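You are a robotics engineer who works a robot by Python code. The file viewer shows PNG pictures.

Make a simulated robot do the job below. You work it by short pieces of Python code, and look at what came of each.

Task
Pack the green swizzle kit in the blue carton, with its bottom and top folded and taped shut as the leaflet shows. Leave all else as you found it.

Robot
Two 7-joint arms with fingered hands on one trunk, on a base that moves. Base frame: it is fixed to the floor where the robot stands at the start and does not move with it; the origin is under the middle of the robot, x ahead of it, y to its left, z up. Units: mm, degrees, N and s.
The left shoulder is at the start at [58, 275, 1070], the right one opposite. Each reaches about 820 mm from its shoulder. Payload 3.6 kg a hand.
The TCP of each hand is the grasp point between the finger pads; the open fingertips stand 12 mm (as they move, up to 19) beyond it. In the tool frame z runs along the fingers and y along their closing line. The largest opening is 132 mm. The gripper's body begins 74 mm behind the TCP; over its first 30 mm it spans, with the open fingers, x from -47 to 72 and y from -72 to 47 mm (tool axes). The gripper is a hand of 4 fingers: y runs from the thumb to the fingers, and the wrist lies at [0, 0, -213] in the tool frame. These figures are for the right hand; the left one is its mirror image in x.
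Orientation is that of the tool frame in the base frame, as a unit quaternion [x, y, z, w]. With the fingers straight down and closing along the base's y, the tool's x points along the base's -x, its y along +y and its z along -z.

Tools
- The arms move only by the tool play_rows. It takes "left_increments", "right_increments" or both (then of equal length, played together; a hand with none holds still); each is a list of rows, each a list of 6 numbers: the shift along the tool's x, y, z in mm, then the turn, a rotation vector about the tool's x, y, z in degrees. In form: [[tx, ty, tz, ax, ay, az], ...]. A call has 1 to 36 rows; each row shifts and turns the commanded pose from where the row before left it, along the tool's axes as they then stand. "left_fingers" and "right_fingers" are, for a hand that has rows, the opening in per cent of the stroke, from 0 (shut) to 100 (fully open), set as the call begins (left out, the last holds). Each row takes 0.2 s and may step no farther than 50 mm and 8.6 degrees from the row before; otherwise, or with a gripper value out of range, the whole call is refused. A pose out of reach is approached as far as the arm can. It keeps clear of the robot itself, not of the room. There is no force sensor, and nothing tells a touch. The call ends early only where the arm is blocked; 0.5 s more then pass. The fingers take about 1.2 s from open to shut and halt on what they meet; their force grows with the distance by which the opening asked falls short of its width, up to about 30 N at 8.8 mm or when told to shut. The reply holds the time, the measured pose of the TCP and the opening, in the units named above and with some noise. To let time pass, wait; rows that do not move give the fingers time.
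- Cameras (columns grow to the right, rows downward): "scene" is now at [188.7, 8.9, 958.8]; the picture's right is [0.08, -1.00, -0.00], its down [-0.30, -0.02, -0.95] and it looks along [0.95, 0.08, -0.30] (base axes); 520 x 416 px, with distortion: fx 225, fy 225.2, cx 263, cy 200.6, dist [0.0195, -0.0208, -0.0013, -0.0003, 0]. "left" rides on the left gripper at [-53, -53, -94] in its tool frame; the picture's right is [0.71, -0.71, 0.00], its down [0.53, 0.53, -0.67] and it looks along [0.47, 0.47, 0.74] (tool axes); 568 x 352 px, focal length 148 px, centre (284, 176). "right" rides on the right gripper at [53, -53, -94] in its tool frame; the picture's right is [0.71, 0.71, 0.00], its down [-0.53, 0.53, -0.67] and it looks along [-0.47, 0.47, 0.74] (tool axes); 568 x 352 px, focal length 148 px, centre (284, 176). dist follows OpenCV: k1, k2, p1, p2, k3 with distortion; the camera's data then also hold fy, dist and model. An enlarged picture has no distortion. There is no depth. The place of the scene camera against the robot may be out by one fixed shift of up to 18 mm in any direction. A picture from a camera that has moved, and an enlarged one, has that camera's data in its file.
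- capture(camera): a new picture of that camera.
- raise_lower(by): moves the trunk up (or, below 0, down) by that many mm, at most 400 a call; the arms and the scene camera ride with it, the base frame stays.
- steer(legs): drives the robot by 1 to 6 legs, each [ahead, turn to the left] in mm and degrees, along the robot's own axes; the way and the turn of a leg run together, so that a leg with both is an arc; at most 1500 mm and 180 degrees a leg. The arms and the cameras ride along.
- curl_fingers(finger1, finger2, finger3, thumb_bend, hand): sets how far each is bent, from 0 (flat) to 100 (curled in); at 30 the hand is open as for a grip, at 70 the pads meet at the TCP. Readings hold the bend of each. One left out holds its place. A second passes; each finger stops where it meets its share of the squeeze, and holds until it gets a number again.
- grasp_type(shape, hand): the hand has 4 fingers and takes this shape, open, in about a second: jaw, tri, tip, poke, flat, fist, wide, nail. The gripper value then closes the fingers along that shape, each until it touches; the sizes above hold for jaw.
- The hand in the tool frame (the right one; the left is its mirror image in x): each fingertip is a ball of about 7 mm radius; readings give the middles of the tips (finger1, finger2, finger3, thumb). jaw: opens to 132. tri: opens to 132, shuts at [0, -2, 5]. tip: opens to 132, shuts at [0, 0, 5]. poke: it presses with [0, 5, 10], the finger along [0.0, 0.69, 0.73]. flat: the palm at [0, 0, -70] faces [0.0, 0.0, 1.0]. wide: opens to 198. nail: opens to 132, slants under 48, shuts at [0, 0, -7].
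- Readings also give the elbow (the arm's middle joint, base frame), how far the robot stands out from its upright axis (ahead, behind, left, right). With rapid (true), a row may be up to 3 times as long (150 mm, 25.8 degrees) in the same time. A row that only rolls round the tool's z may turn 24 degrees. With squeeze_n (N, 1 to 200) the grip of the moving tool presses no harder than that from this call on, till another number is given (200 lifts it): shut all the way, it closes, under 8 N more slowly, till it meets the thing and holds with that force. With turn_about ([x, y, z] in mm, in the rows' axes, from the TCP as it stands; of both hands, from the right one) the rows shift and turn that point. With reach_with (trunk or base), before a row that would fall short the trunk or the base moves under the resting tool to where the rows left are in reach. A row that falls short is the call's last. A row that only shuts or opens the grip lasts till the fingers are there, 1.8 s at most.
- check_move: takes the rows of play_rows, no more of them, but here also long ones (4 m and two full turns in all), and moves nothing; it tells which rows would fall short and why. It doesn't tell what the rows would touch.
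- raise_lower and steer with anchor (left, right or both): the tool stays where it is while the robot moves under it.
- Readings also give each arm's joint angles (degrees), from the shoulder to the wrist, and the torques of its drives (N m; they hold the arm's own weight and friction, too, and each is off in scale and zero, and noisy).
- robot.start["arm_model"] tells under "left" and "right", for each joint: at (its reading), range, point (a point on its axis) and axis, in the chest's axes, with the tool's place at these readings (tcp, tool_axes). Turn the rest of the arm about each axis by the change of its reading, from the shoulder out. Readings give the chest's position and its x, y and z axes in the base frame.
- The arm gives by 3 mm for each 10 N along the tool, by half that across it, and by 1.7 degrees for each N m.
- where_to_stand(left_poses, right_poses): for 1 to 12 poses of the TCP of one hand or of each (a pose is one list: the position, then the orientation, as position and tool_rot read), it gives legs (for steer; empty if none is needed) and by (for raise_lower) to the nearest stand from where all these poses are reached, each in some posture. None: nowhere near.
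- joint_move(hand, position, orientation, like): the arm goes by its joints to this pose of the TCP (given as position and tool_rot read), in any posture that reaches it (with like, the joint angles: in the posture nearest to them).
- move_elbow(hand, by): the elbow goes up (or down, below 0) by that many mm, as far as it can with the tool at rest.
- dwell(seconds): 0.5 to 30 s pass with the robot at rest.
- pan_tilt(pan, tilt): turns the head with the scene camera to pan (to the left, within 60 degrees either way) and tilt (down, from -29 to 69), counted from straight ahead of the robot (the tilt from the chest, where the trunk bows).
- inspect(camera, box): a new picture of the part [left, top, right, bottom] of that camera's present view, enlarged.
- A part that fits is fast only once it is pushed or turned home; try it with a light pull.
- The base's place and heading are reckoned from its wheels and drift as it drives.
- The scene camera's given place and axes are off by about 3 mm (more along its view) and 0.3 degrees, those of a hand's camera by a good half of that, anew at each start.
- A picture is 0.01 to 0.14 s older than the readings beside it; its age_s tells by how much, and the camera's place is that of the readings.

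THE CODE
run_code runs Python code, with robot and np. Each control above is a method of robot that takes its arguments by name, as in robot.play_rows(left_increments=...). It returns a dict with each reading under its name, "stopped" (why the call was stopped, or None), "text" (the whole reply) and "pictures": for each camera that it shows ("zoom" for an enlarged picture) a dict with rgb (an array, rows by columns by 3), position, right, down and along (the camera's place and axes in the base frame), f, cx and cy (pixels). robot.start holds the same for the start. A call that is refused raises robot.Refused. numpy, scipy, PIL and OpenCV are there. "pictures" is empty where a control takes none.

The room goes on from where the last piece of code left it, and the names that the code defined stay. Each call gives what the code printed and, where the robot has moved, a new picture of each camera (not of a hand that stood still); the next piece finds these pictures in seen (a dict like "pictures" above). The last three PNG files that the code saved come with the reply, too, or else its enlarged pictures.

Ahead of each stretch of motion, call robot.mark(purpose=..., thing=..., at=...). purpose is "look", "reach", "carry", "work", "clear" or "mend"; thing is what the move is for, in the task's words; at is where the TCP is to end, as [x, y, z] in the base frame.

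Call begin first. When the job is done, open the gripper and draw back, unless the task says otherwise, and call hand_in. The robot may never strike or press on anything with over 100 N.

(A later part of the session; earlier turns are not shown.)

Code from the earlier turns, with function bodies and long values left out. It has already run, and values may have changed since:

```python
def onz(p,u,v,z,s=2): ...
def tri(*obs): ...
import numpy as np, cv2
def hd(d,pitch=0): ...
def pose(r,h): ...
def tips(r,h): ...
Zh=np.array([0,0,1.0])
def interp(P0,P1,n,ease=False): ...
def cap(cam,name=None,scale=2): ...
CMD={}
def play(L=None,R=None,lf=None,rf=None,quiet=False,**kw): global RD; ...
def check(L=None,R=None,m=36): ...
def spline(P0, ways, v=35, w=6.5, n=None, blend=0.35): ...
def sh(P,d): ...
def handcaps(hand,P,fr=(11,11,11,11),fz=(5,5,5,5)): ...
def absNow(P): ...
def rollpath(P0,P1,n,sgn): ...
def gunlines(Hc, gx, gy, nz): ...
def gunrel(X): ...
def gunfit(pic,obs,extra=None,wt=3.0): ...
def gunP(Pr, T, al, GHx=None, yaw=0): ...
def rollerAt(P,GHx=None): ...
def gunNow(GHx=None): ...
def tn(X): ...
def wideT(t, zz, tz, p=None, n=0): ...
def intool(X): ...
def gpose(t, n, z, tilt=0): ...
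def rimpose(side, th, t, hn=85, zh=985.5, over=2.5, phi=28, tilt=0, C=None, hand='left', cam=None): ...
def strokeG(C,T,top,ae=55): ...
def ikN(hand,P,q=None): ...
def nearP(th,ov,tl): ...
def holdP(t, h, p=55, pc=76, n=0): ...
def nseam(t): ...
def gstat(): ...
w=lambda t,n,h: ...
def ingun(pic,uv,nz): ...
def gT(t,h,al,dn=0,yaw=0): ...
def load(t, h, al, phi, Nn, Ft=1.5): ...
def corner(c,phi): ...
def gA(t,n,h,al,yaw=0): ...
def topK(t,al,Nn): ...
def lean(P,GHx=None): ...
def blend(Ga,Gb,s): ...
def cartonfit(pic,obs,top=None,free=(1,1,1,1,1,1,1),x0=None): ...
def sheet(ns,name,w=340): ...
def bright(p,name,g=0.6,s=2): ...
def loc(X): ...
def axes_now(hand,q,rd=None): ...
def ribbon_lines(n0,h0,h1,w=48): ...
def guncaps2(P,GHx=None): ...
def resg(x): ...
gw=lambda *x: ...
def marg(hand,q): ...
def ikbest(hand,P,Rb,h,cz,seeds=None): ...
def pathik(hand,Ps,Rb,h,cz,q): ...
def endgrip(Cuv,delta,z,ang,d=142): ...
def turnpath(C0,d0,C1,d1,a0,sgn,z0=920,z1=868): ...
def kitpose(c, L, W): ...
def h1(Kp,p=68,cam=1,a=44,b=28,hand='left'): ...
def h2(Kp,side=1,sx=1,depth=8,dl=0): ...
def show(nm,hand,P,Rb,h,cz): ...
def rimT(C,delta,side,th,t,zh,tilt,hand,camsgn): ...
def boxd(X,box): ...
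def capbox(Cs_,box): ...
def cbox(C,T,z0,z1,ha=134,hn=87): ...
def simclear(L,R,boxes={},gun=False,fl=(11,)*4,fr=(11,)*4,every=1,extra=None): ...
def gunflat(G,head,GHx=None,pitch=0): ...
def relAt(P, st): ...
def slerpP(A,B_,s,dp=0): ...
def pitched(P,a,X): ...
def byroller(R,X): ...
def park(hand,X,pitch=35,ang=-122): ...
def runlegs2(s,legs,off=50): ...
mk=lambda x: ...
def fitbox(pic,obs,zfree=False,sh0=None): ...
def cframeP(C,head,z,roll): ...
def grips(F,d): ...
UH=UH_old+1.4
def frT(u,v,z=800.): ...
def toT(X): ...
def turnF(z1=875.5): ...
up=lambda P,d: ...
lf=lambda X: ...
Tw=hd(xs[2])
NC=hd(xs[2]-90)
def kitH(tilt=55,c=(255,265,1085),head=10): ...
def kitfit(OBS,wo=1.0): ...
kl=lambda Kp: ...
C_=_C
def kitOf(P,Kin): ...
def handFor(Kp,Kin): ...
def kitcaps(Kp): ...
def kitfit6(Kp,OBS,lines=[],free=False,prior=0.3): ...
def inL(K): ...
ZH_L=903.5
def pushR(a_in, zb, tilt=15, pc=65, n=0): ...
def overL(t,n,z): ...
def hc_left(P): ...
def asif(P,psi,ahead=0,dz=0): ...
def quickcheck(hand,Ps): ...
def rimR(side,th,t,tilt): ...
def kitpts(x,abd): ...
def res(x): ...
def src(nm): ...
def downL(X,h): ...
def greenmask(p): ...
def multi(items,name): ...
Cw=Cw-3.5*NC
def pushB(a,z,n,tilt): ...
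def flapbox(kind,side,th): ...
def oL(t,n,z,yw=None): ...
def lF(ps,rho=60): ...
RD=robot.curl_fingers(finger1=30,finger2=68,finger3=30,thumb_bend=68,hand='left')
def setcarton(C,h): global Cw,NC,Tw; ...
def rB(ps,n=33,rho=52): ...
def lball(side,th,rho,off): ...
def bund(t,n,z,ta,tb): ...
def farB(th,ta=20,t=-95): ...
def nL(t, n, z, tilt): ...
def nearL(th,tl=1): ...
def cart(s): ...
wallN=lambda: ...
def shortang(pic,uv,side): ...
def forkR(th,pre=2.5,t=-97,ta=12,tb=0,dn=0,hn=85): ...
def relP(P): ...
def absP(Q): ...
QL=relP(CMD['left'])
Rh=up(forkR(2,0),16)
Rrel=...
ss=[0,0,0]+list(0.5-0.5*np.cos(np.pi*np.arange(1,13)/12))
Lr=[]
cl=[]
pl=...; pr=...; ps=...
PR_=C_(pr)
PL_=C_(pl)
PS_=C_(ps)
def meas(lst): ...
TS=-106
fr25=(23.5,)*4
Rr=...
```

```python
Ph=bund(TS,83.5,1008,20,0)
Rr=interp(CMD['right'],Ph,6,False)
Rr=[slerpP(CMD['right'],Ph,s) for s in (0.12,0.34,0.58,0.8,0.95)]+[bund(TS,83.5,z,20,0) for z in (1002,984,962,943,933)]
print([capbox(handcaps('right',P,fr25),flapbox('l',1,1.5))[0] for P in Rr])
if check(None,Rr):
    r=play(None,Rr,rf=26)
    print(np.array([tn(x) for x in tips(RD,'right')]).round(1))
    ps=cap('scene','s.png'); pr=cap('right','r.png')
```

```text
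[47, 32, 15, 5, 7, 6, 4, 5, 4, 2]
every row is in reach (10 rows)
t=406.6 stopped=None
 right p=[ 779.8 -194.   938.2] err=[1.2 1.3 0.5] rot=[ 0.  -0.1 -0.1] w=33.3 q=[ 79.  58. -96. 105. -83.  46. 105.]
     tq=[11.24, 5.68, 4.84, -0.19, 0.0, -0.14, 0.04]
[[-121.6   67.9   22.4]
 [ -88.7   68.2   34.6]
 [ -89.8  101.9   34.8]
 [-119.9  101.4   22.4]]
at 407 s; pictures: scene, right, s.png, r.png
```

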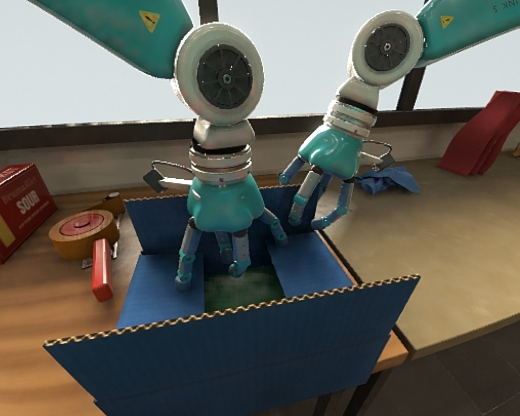

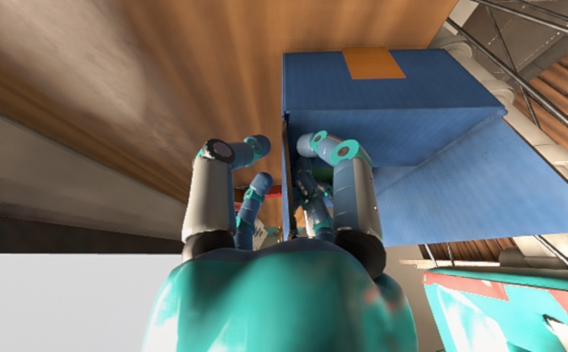

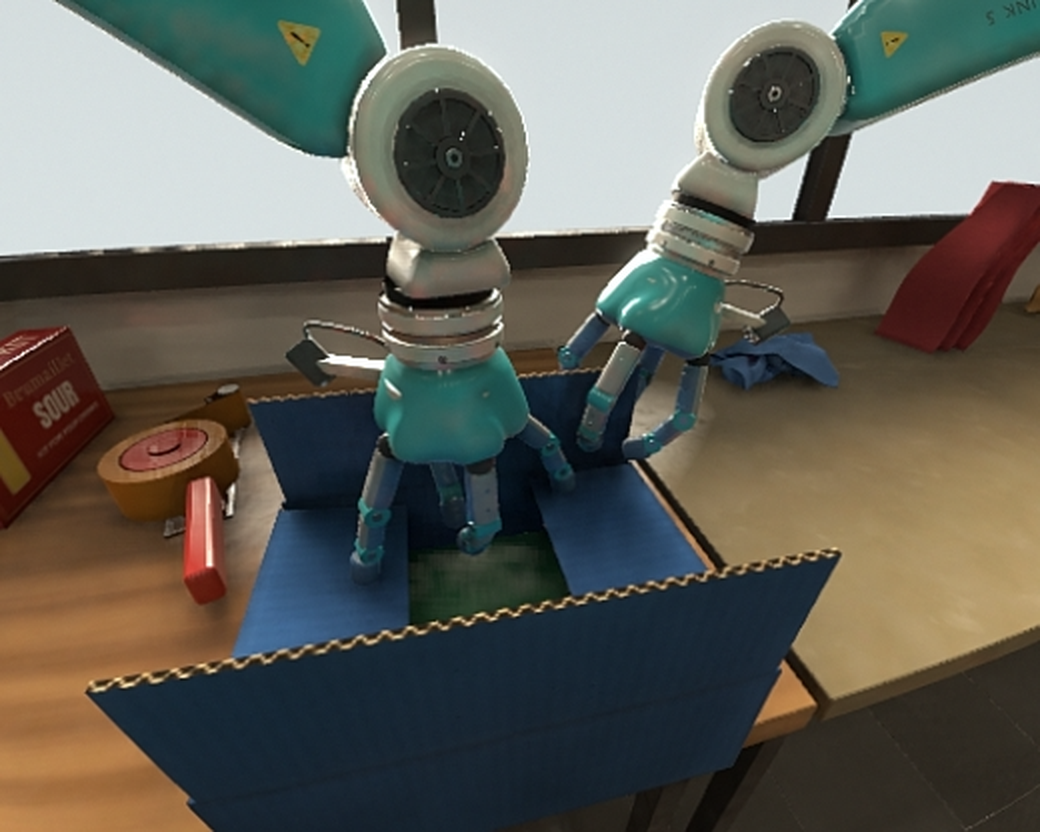

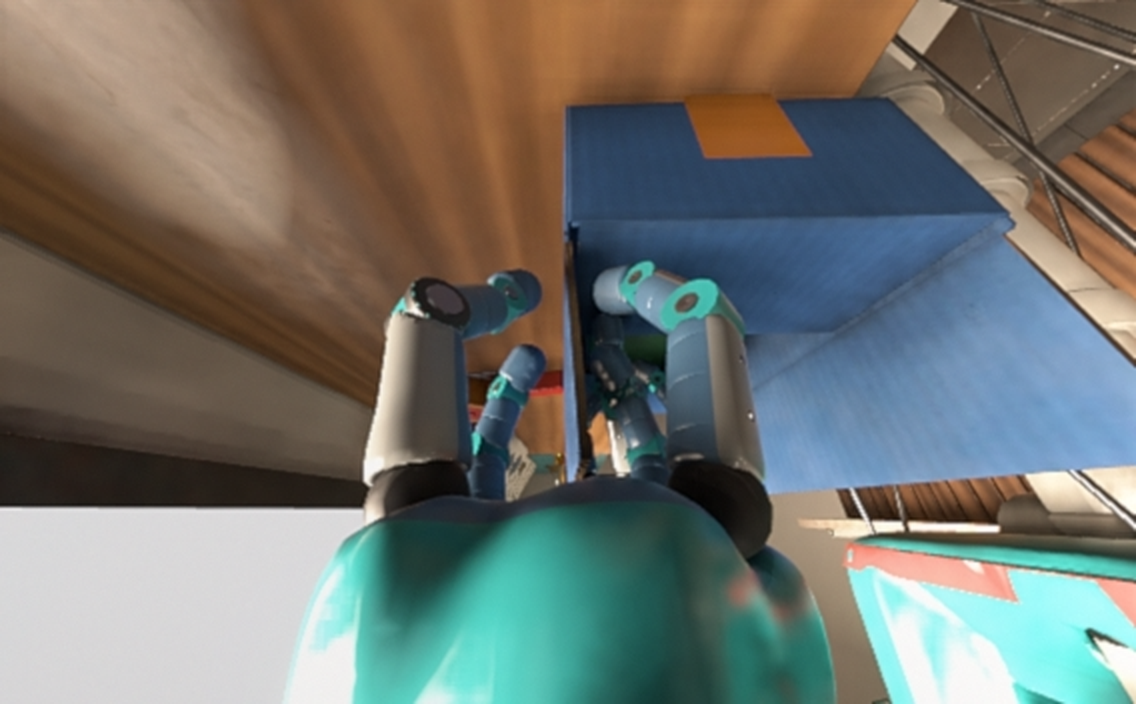

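```python
setcarton(*cart(0)); QL=relP(CMD['left']); QR=relP(CMD['right'])
ss=list(0.5-0.5*np.cos(np.pi*np.arange(0,13)/12)); Lr=[];Rr=[]
for i,s in enumerate(ss):
    setcarton(*cart(s)); k=min(1,(i+1)/2)
    Lr.append(sh(absP(QL),Zh*3*k)); Rr.append(sh(absP(QR),NC*7*k-Zh*3*k))
simclear(Lr,Rr,{},fl=(62,10,77,10),fr=fr25)
if check(Lr,Rr):
    robot.mark(purpose='mend',thing='blue carton, back from the table edge',at=[float(v) for v in Rr[-1][0].round()])
    r=play(Lr,Rr)
    print(np.array([tn(x) for x in tips(RD,'left')]).round(1),np.array([tn(x) for x in tips(RD,'right')]).round(1))
    ps=cap('scene','s.png'); pl=cap('left','l.png'); pr=cap('right','r.png')
```

```text
ik left ((0,), 0)
   margin left ((30,), 0)
   left-body ((119, 'fore', 'head'), 0)
   ik right ((0,), 0)
   margin right ((40,), 0)
   right-body ((250, 'fore', 'chest'), 11)
   L-R ((15, 'f3', 'f2'), 0)
   q end [ 86.   9. -92.  63. -88.  70. 103.] [ 75.  37. -82.  66. -73.  66.  68.]
every row is in reach (13 rows)
t=409.6 stopped=None
 left p=[757.1 -52.7 910.1] err=[ 0.2 -2.5  1.1] rot=[-0.1 -0.2 -0.3] w=47.6 q=[  98.    6. -112.   64.  -66.   57.   99.]
     tq=[13.96, 7.71, 1.69, -2.33, -0.52, 0.12, 0.09]
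 right p=[ 859.5 -124.9  934.9] err=[-2.1  0.3  0.2] rot=[-0.1  0.1 -0. ] w=33.9 q=[ 78.  38. -87.  66. -68.  63.  67.]
     tq=[14.73, 6.47, 4.84, -0.34, 0.08, -0.2, 0.06]
[[ 66.4  21.4  -5. ]
 [  5.6  29.1  -0.6]
 [-67.8  62.3   4.6]
 [ 11.4  49.3  -0.5]] [[-120.6   72.    18.3]
 [ -88.4   72.1   31.3]
 [ -89.5  105.8   31.4]
 [-119.6  105.2   19. ]]
at 410 s; pictures: scene, right, left, s.png, l.png, r.png
```

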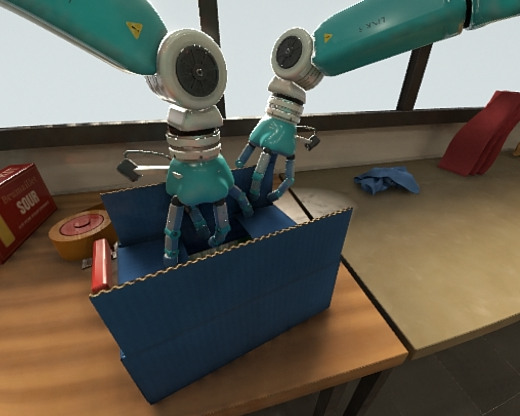

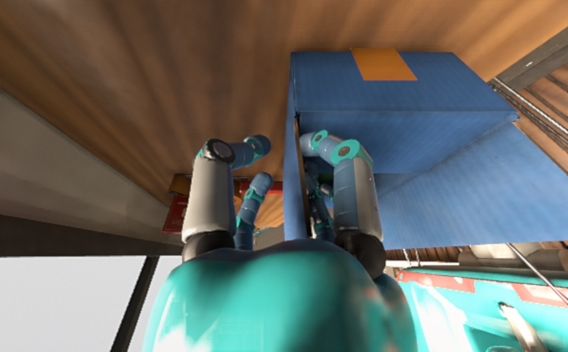

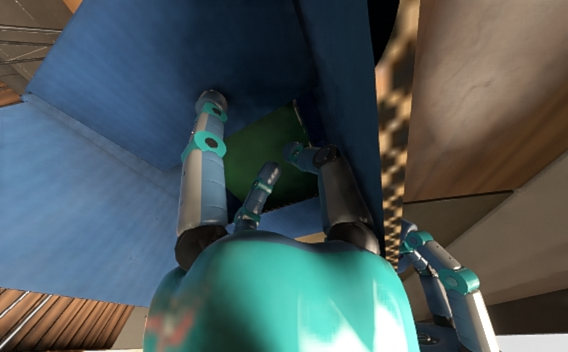

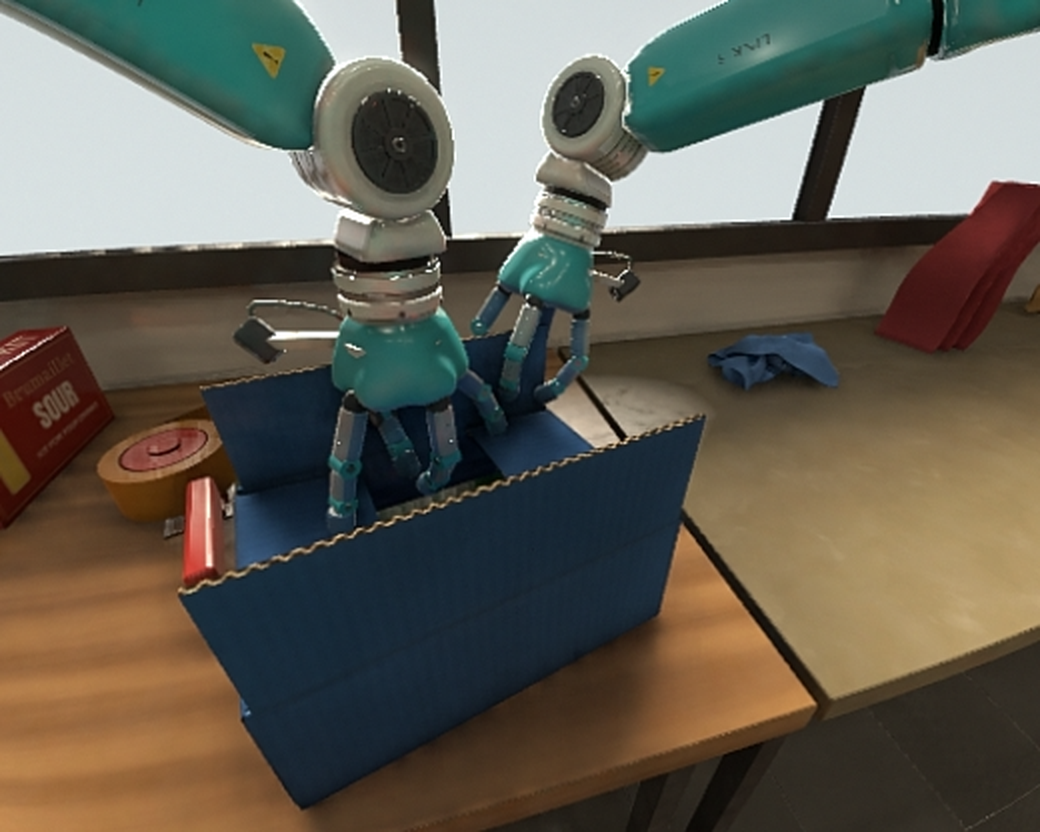

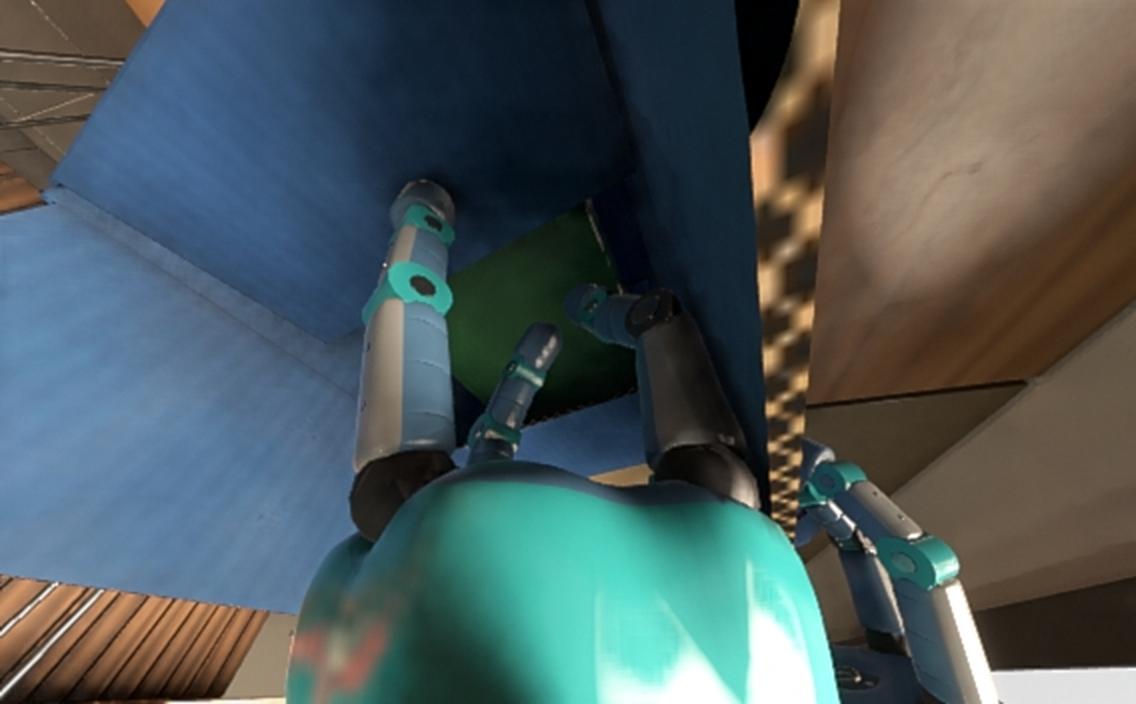

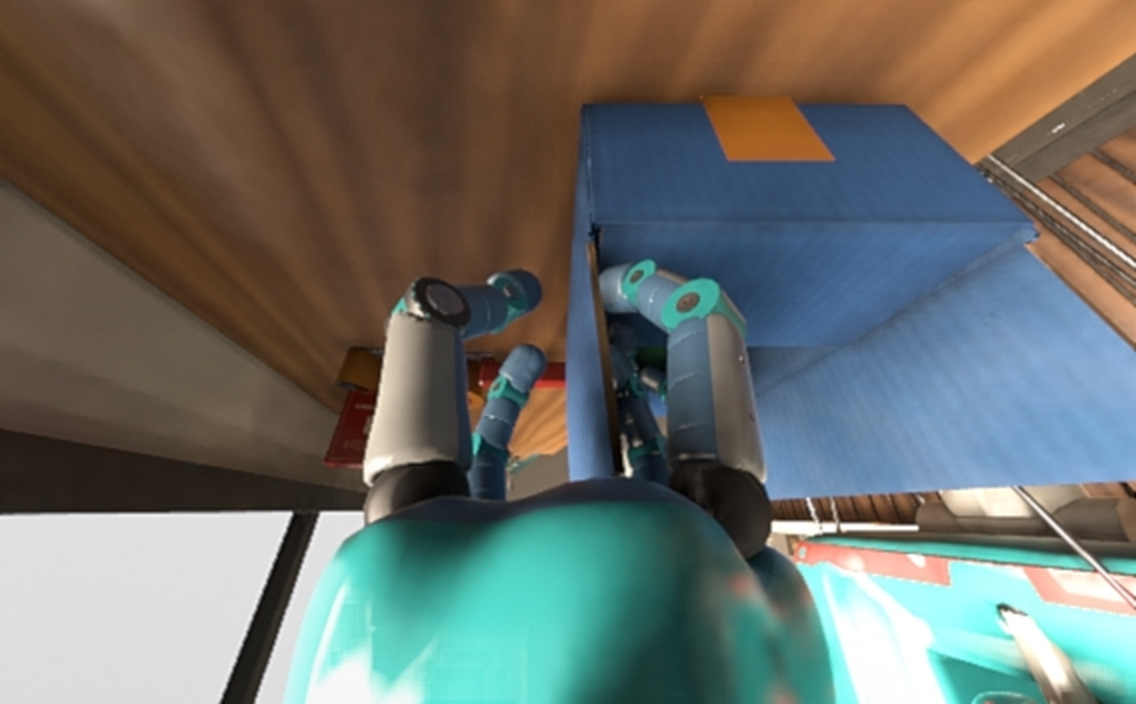

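```python
PR_=C_(pr); PL_=C_(pl); PS_=C_(ps)
m=meas([('bot far-right R',PR_,(582,105),799),('bot near-right R',PR_,(905,105),799),('hinge far-right R',PR_,(590,226),902),('hinge near-right R',PR_,(1035,228),902),
 ('near rim right S',PS_,(704,418),988.5),('near rim left S',PS_,(180,593),988.5),('far rim left S',PS_,(201,388),988.5),('hinge far-left S',PS_,(236,492),902),('hinge far-right S',PS_,(546,407),902),('bot near-left S',PS_,(302,809),799),('bot near-right S',PS_,(658,615),799),('hinge near-left L',PL_,(46,192),902),('near rim L',PL_,(0,576),988.5),('near rim L',PL_,(292,612),988.5),('far hinge L',PL_,(625,150),902)])
```

```text
bot far-right R        table [254.6 103.8] tn [-130.3   83.5]
bot near-right R       table [81.  61.9] tn [-130.5  -95.1]
hinge far-right R      table [254.8  99.7] tn [-134.4   82.8]
hinge near-right R     table [90.  60.8] tn [-133.7  -86.6]
near rim right S       table [79.9 71.7] tn [-120.7  -93.8]
near rim left S        table [ 32.8 315.2] tn [127.  -82.8]
far rim left S         table [198.6 354. ] tn [126.1  87.4]
hinge far-left S       table [201.7 359.9] tn [131.1  91.9]
hinge far-right S      table [253.2 105.2] tn [-128.6   82.4]
bot near-left S        table [ 35.6 320.7] tn [131.7 -78.9]
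bot near-right S       table [86.6 65.1] tn [-128.7  -88.9]
hinge near-left L      table [ 31.  317.8] tn [130.  -83.9]
near rim L             table [ 52.4 254.7] tn [ 63.7 -77.9]
near rim L             table [ 70.4 196.4] tn [  2.7 -74. ]
far hinge L            table [206.8 283.6] tn [55.7 79. ]
at 410 s; pictures: none, as the robot has not moved
```

```python
setcarton(Cw-1*NC-1*Tw,102.6+UH)
NL=-24; PLp=overL(5,NL,909)
Lr=interp(CMD['left'],PLp,8,True)
R0=CMD['right']
Rr=[bund(TS,n,z,20,0) for n,z in ((85,936),(82,948),(80,965),(79,983),(78,997))]+[slerpP(bund(TS,77,1006,20,0),up(forkR(7,0),15),s) for s in (0.2,0.7,1)]
simclear(Lr,Rr,{},fl=(62,10,77,10),fr=fr25)
print([capbox(handcaps('left',b,(62,10,77,10)),flapbox('l',-1,0))[0] for b in Lr])
if check(Lr,Rr):
    robot.mark(purpose='work',thing='far long top flap of the blue carton',at=[float(v) for v in forkR(90)[0].round()])
    r=play(Lr,Rr)
    print(np.array([tn(x) for x in tips(RD,'left')]).round(1),np.array([tn(x) for x in tips(RD,'right')]).round(1))
    ps=cap('scene','s.png'); pl=cap('left','l.png'); pr=cap('right','r.png')
```

```text
ik left ((0,), 0)
   margin left ((31,), 7)
   left-body ((119, 'fore', 'head'), 7)
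   ik right ((0,), 0)
   margin right ((45,), 7)
   right-body ((255, 'fore', 'chest'), 0)
   L-R ((17, 'f3p', 'f2'), 0)
   q end [ 87.   8. -94.  76. -91.  69.  98.] [ 87.  42. -86.  79. -74.  70.  83.]
[62, 54, 44, 34, 23, 14, 6, 1]
every row is in reach (8 rows)
t=412.3 stopped=None
 left p=[708.3 -89.3 910.7] err=[ 3.4 -0.3  1.7] rot=[ 0.1 -0.1  0.2] w=47.4 q=[ 101.    5. -111.   75.  -70.   54.   94.]
     tq=[12.23, 4.32, 2.98, 0.15, 0.33, 0.12, 0.02]
 right p=[ 838.6 -122.  1013. ] err=[ 0.2  0.2 -0.1] rot=[ 0.2 -0.4  0.1] w=33.2 q=[ 89.  42. -90.  80. -72.  68.  83.]
     tq=[13.43, 7.07, 4.87, -0.78, 0.01, -0.08, 0.06]
[[ 63.5 -20.6  -4.1]
 [  3.1 -31.1  -0. ]
 [-76.8 -20.8   4.8]
 [  3.6 -11.3   0.3]] [[-106.8   58.2   98.1]
 [ -73.    58.1  106.8]
 [ -73.9   91.8  107.3]
 [-105.5   91.4   99.2]]
at 412 s; pictures: scene, right, left, s.png, l.png, r.png
```

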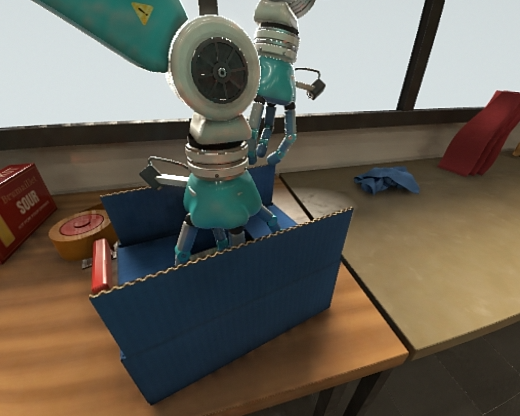

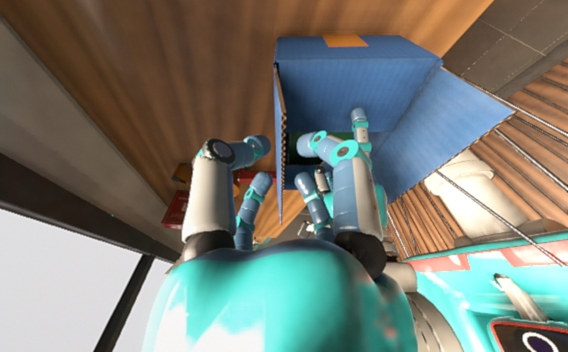

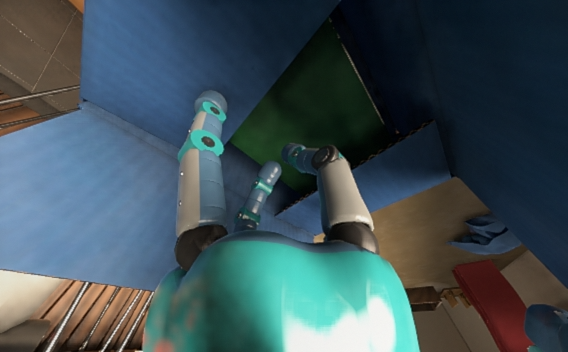

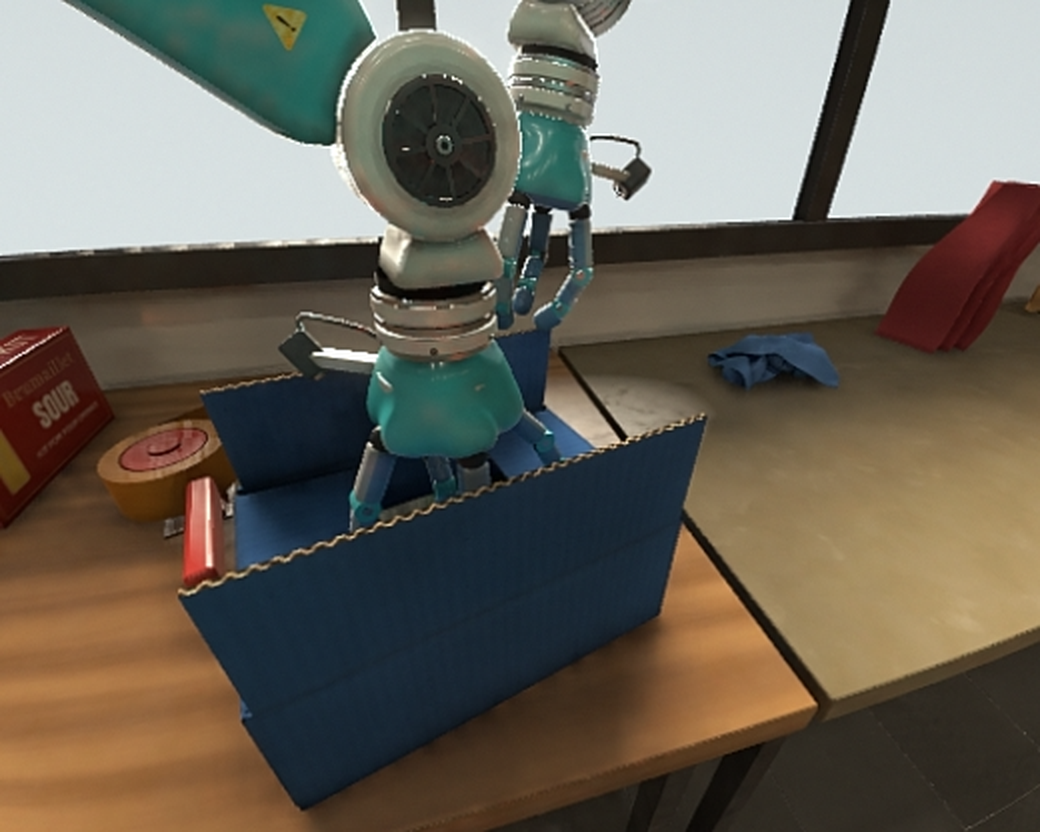

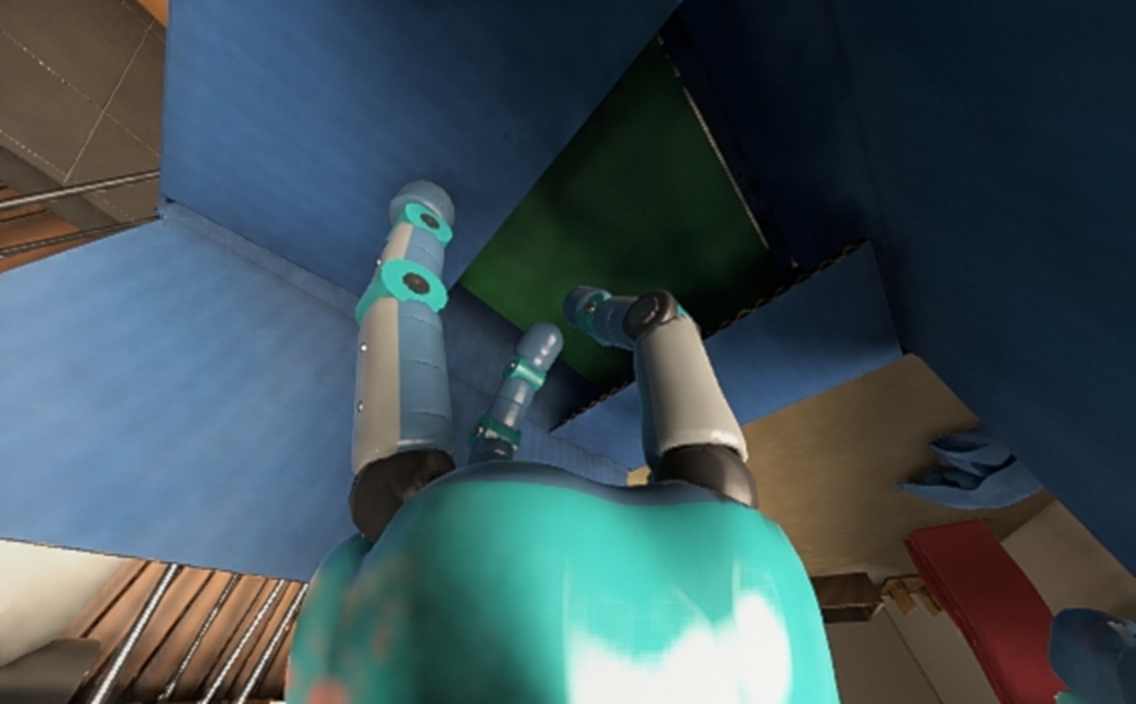

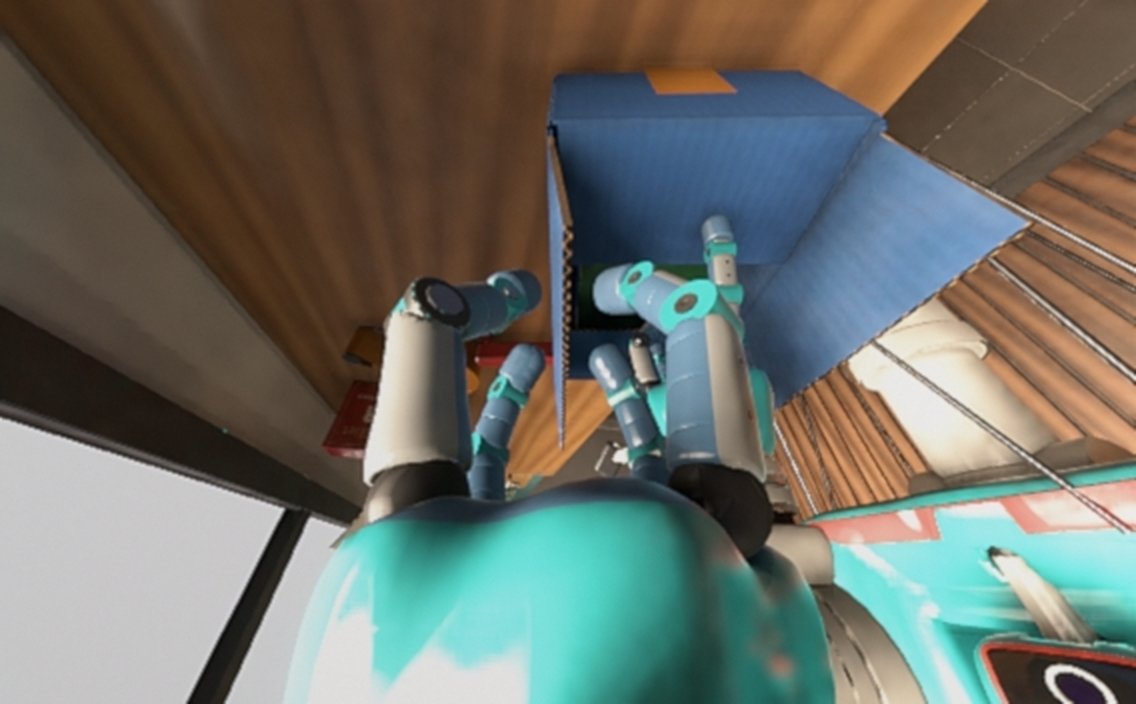

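```python
PR_=C_(pr); PL_=C_(pl); PS_=C_(ps)
m=meas([('hinge far-right R',PR_,(553,128),903),('hinge near-right R',PR_,(882,133),903),('far rim r R',PR_,(569,230),988),('far rim R',PR_,(565,380),988),('far rim left R',PR_,(561,446),988),('near rim r R',PR_,(1028,225),988.5),('near rim L',PL_,(0,539),988.5),('near rim L',PL_,(305,581),988.5),('hinge near-left L',PL_,(161,207),902),('hinge far-right L',PL_,(905,353),902)])
X=tri((PR_,569,230),(PS_,549,331)); print(tn(X[0]),X[1])
PLm=pose(RD,'left'); FL=(60,10,80,10)
for th in (36,40,43,46): print(th,[capbox(handcaps('left',sh(PLm,Zh*(d-3)-NC*(3+e)),FL),flapbox('l',1,th))[0] for d,e in ((0,0),(8,3),(16,6),(24,7),(34,7),(45,7))])
```

```text
hinge far-right R      table [252.3 101.4] tn [-129.8   83.7]
hinge near-right R     table [83.7 65.3] tn [-128.2  -88.7]
far rim r R            table [242.5 104.8] tn [-124.3   74.9]
far rim R              table [221.4 210. ] tn [-17.   77.2]
far rim left R         table [197.9 338.2] tn [113.2  82.4]
near rim r R           table [83.4 66.1] tn [-127.4  -88.8]
near rim L             table [ 42.9 275.5] tn [ 85.8 -82.6]
near rim L             table [ 54.3 229.6] tn [ 38.5 -81.5]
hinge near-left L      table [ 31.9 318. ] tn [129.7 -84.1]
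hinge far-right L      table [243.6 107.6] tn [-121.9   76.6]
[-120.9   75.3   78.5] [0.7, 0.7]
36 [7, 8, 8, 7, 7, 14]
40 [2, 3, 3, 2, 5, 13]
43 [-2, -2, -1, -1, 5, 13]
46 [-6, -6, -6, -2, 6, 13]
at 412 s; pictures: none, as the robot has not moved
```

```python
HN=83.7; fk=lambda th,pre: forkR(th,pre,hn=HN)
Rr=[up(fk(5.5,0),12),up(fk(5.5,0),8),up(fk(5.5,0),3),fk(5.5,1.5),fk(7,2.5)]+[fk(th,2.5) for th in (12,19,26,33,38,41)]
Lr=interp(CMD['left'],overL(5,-29,906),4,True); Lr+=[Lr[-1]]*(len(Rr)-len(Lr))
simclear(Lr,Rr,{},fl=FL,fr=(10,)*4)
if check(Lr,Rr):
    r=play(Lr,Rr,rf=5)
    print(np.array([tn(x) for x in tips(RD,'left')]).round(1),np.array([tn(x) for x in tips(RD,'right')]).round(1))
    ps=cap('scene','s.png'); pl=cap('left','l.png'); pr=cap('right','r.png')
```

```text
ik left ((0,), 0)
   margin left ((31,), 0)
   left-body ((115, 'fore', 'head'), 3)
   ik right ((0,), 0)
   margin right ((46,), 0)
   right-body ((258, 'wrist', 'head'), 10)
   L-R ((15, 'palm', 'f2p'), 10)
   q end [ 87.   8. -94.  76. -91.  69.  99.] [ 81.  47. -85.  92. -82.  66.  90.]
every row is in reach (11 rows)
t=414.9 stopped=None
 left p=[703.5 -90.7 908.4] err=[3.  0.8 2.4] rot=[ 0.1 -0.1  0.2] w=47.0 q=[ 101.    5. -111.   76.  -71.   53.   96.]
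     tq=[12.07, 4.99, 2.24, 0.05, 0.32, 0.23, -0.06]
 right p=[ 798.1 -143.5  979.5] err=[-0.5  1.9  4.1] rot=[ 0.5 -0.3  0.1] w=7.6 q=[ 88.  47. -94.  93. -76.  60.  90.]
     tq=[9.58, 5.44, 2.66, -0.51, 0.0, 0.29, 0.03]
[[ 64.7 -25.5  -6.4]
 [  4.3 -35.9  -2.3]
 [-75.6 -25.6   2.5]
 [  4.9 -16.1  -2. ]] [[-92.5  24.7  70. ]
 [-82.4  22.7  71.5]
 [-83.6  35.   72.5]
 [-93.4  34.6  69.2]]
at 415 s; pictures: scene, right, left, s.png, l.png, r.png
```

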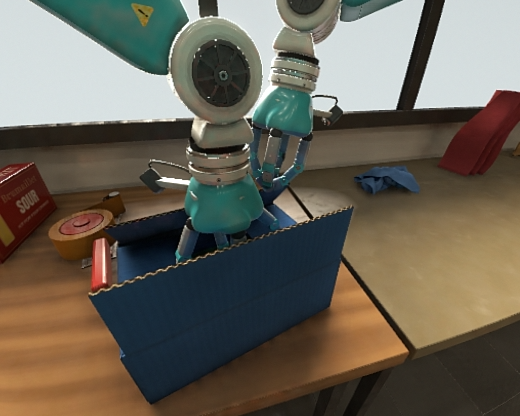

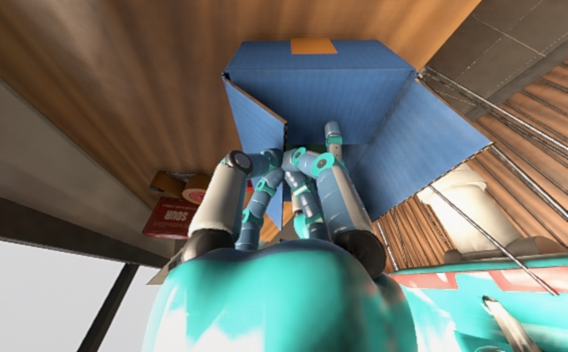

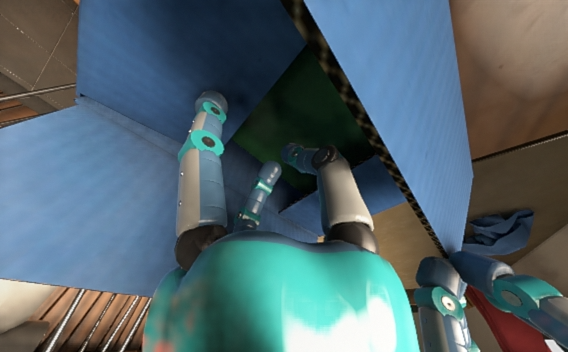

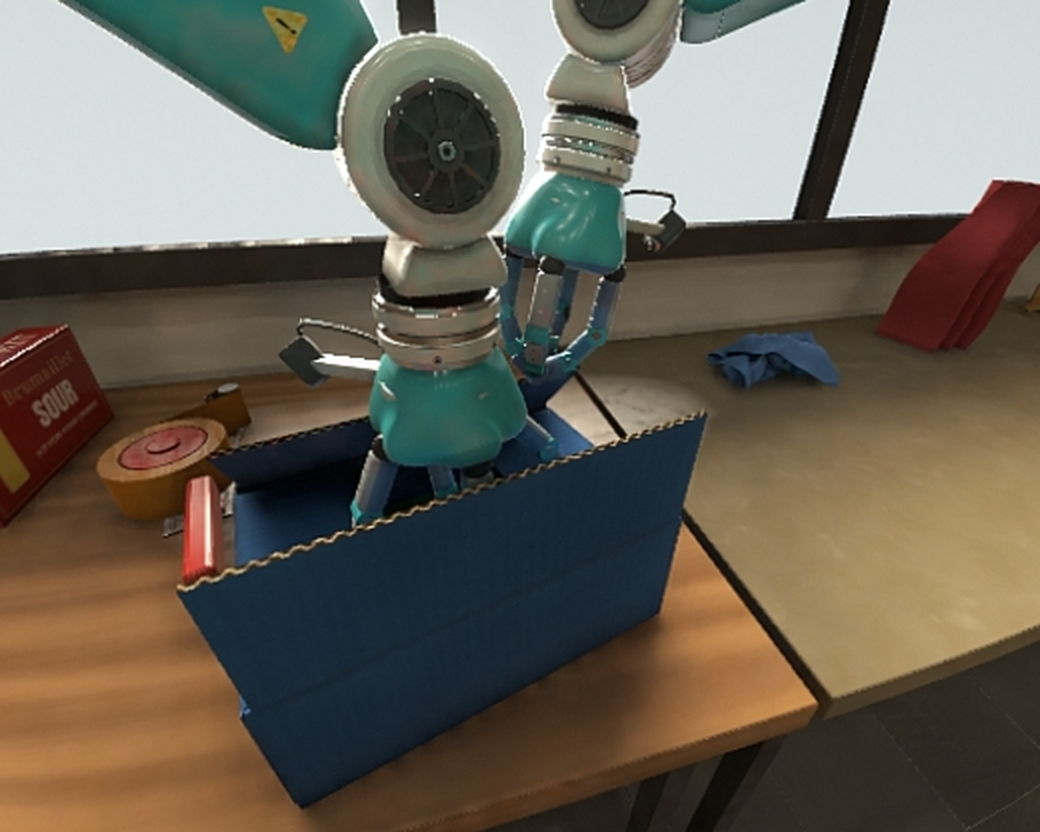

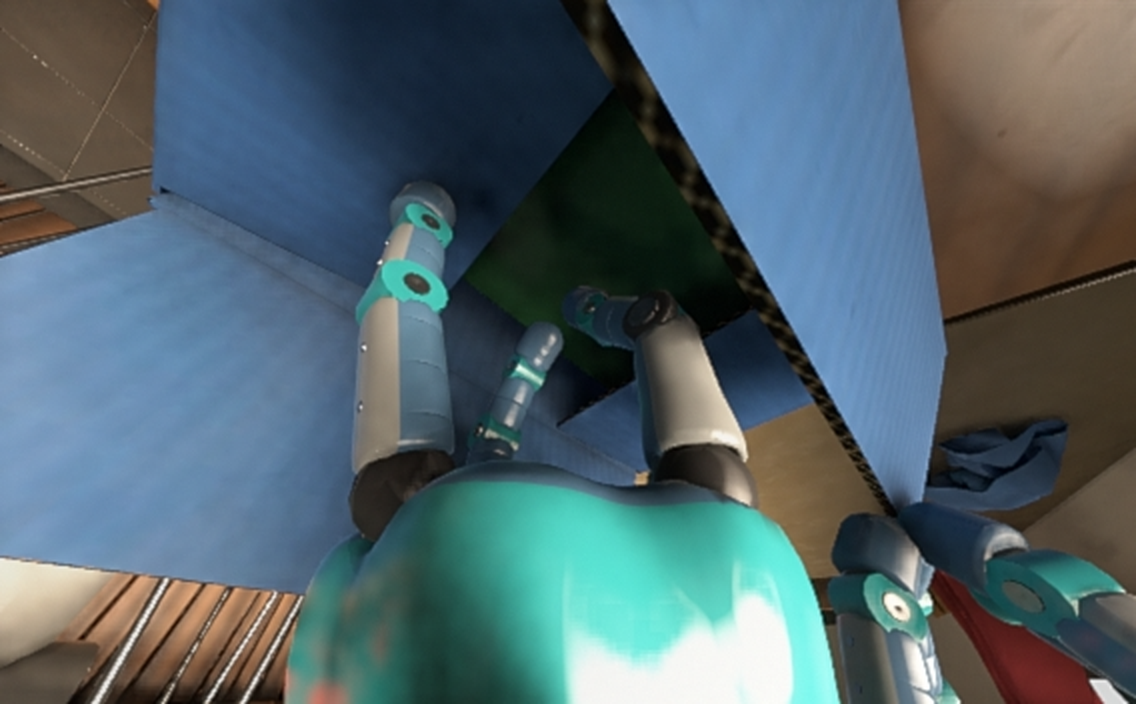

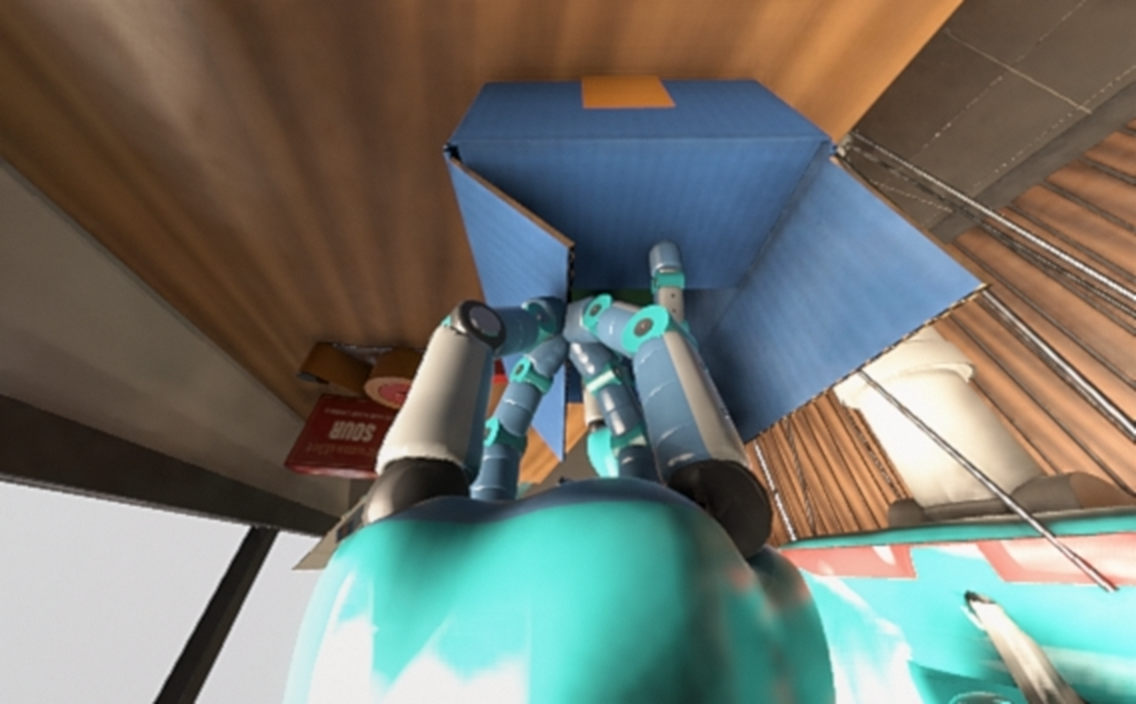

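```python
PR_=C_(pr); PL_=C_(pl); PS_=C_(ps)
zr_=ZH_L+85*np.cos(np.radians(40))
m=meas([('far rim L',PL_,(585,3),zr_),('far rim L',PL_,(752,290),zr_),('far rim L',PL_,(885,500),zr_),('far rim R',PR_,(571,246),zr_),('far hinge L',PL_,(900,5),905),('far hinge L',PL_,(945,352),905),('near rim L',PL_,(0,557),988.5),('near rim L',PL_,(300,594),988.5),('near rim R',PR_,(986,288),988.5),('near rim R',PR_,(748,443),988.5),('near hinge R',PR_,(834,157),904),('far hinge R',PR_,(447,153),904)])
print(tn(pose(RD,'left')[0]))
L0=CMD['left']
Lup=[sh(L0,Zh*d-NC*e) for d,e in ((6,2),(16,5),(30,6),(48,5),(68,3))]
def forkL(th,pre,t=25,hn=85,dn=0):
    rho=np.interp(th,[0,17,34,47,60,75,90],[88.9,86.5,84,81.5,79.5,77.5,76]); off=np.interp(th,[0,17,34],[7.3,8.2,8.5])
    n,z=lball(-1,th,rho,off); n-=hn-85
    return overL(t,n+7.1+dn,z-pre+5)
Lh=up(forkL(2,0),14)
Lr=Lup+spline(Lup[-1],[overL(12,-45,1008),Lh],v=18,blend=0.3)
Rr=[CMD['right']]*4+[fk(th,p) for th,p in ((43,2.5),(49,2.5),(57,2.5),(66,2.5),(75,2.5),(83,2.5),(88,2),(90,1.5))]
while len(Rr)<len(Lr): Rr.append(Rr[-1])
while len(Lr)<len(Rr): Lr.append(Lr[-1])
print([capbox(handcaps('left',b,FL),flapbox('l',-1,2)) for b in Lr])
simclear(Lr+[forkL(th,2) for th in (10,30,50,70,90)],Rr,{},fl=FL,fr=(10,)*4); print(check(Lr,Rr))
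```

```text
far rim L              table [156.3 274.9] tn [60.5 27.9]
far rim L              table [162.2 242.8] tn [27.8 26.7]
far rim L              table [180.9 153.3] tn [-63.6  25.4]
far rim R              table [198.5  92.4] tn [-126.8   29.2]
far hinge L            table [219.8 244.4] tn [16.9 83.2]
far hinge L            table [246.  109.2] tn [-120.8   79.3]
near rim L             table [ 44.5 273.2] tn [ 83.2 -81.5]
near rim L             table [ 53.9 231.4] tn [ 40.4 -81.5]
near rim R             table [80.8 65.1] tn [-127.8  -91.5]
near rim R             table [ 54.1 196.9] tn [  6.6 -88.8]
near hinge R           table [83.3 64. ] tn [-129.5  -89.4]
far hinge R            table [254.2 101.8] tn [-129.8   85.7]
[  4.2 -26.    3.4]
[(-8, 'f2p'), (-11, 'f2p'), (-12, 'f2p'), (-9, 'f2p'), (6, 'f2'), (11, 'f2'), (14, 'f2'), (11, 'f2'), (7, 'f2'), (8, 'f1'), (8, 'f1'), (8, 'f1')]
   ik left ((0,), 0)
   margin left ((31,), 0)
   left-body ((82, 'wrist', 'head'), 9)
   ik right ((0,), 0)
   margin right ((47,), 8)
   right-body ((241, 'wrist', 'head'), 8)
   L-R ((-5, 'f3', 'f2p'), 14)
   q end [ 88.  13. -94.  78. -89.  69.  95.] [ 72.  46. -84.  96. -91.  64.  94.]
every row is in reach (12 rows)
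True
at 415 s; pictures: scene
```

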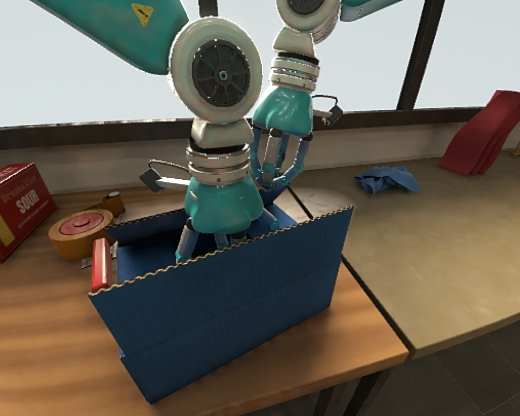

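```python
TL=48
Lup=[sh(L0,Zh*d-NC*e) for d,e in ((6,2),(16,4.5),(30,5),(48,4),(68,2))]
Lh=up(forkL(2,0,TL),16)
Lr=Lup+spline(Lup[-1],[overL(20,-45,1010),Lh],v=18,blend=0.3)
Rr=[CMD['right']]*4+[fk(th,p) for th,p in ((43,2.5),(49,2.5),(57,2.5),(66,2.5),(75,2.5),(83,2.5),(88,2),(90,1.5))]
while len(Rr)<len(Lr): Rr.append(Rr[-1])
while len(Lr)<len(Rr): Lr.append(Lr[-1])
if check(Lr,Rr):
    r=play(Lr,Rr)
    print(np.array([tn(x) for x in tips(RD,'left')]).round(1),np.array([tn(x) for x in tips(RD,'right')]).round(1))
    ps=cap('scene','s.png'); pl=cap('left','l.png'); pr=cap('right','r.png')
```

```text
every row is in reach (12 rows)
t=418.5 stopped=None
 left p=[ 634.8  -81.5 1015.1] err=[ 1.9 -0.3  1.8] rot=[0.  0.3 0.2] w=46.7 q=[ 116.   18. -106.  102.  -68.   54.  108.]
     tq=[12.5, 6.67, 3.61, -1.35, 0.01, 0.13, 0.02]
 right p=[ 772.7 -157.2  919.1] err=[-1.6  2.4  2.2] rot=[ 0.3  0.  -0.1] w=6.3 q=[ 82.  46. -98.  97. -83.  54.  94.]
     tq=[11.38, 6.47, 3.7, -0.73, -0.1, 0.14, -0.02]
[[107.1 -81.4 101.4]
 [ 46.9 -90.6 104.4]
 [-31.  -80.1 107.6]
 [ 47.4 -70.9 104.7]] [[-93.   -6.4   8.2]
 [-79.4  -7.2  11.2]
 [-80.5   6.8  11.1]
 [-93.7   6.    8. ]]
at 418 s; pictures: scene, right, left, s.png, l.png, r.png
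```

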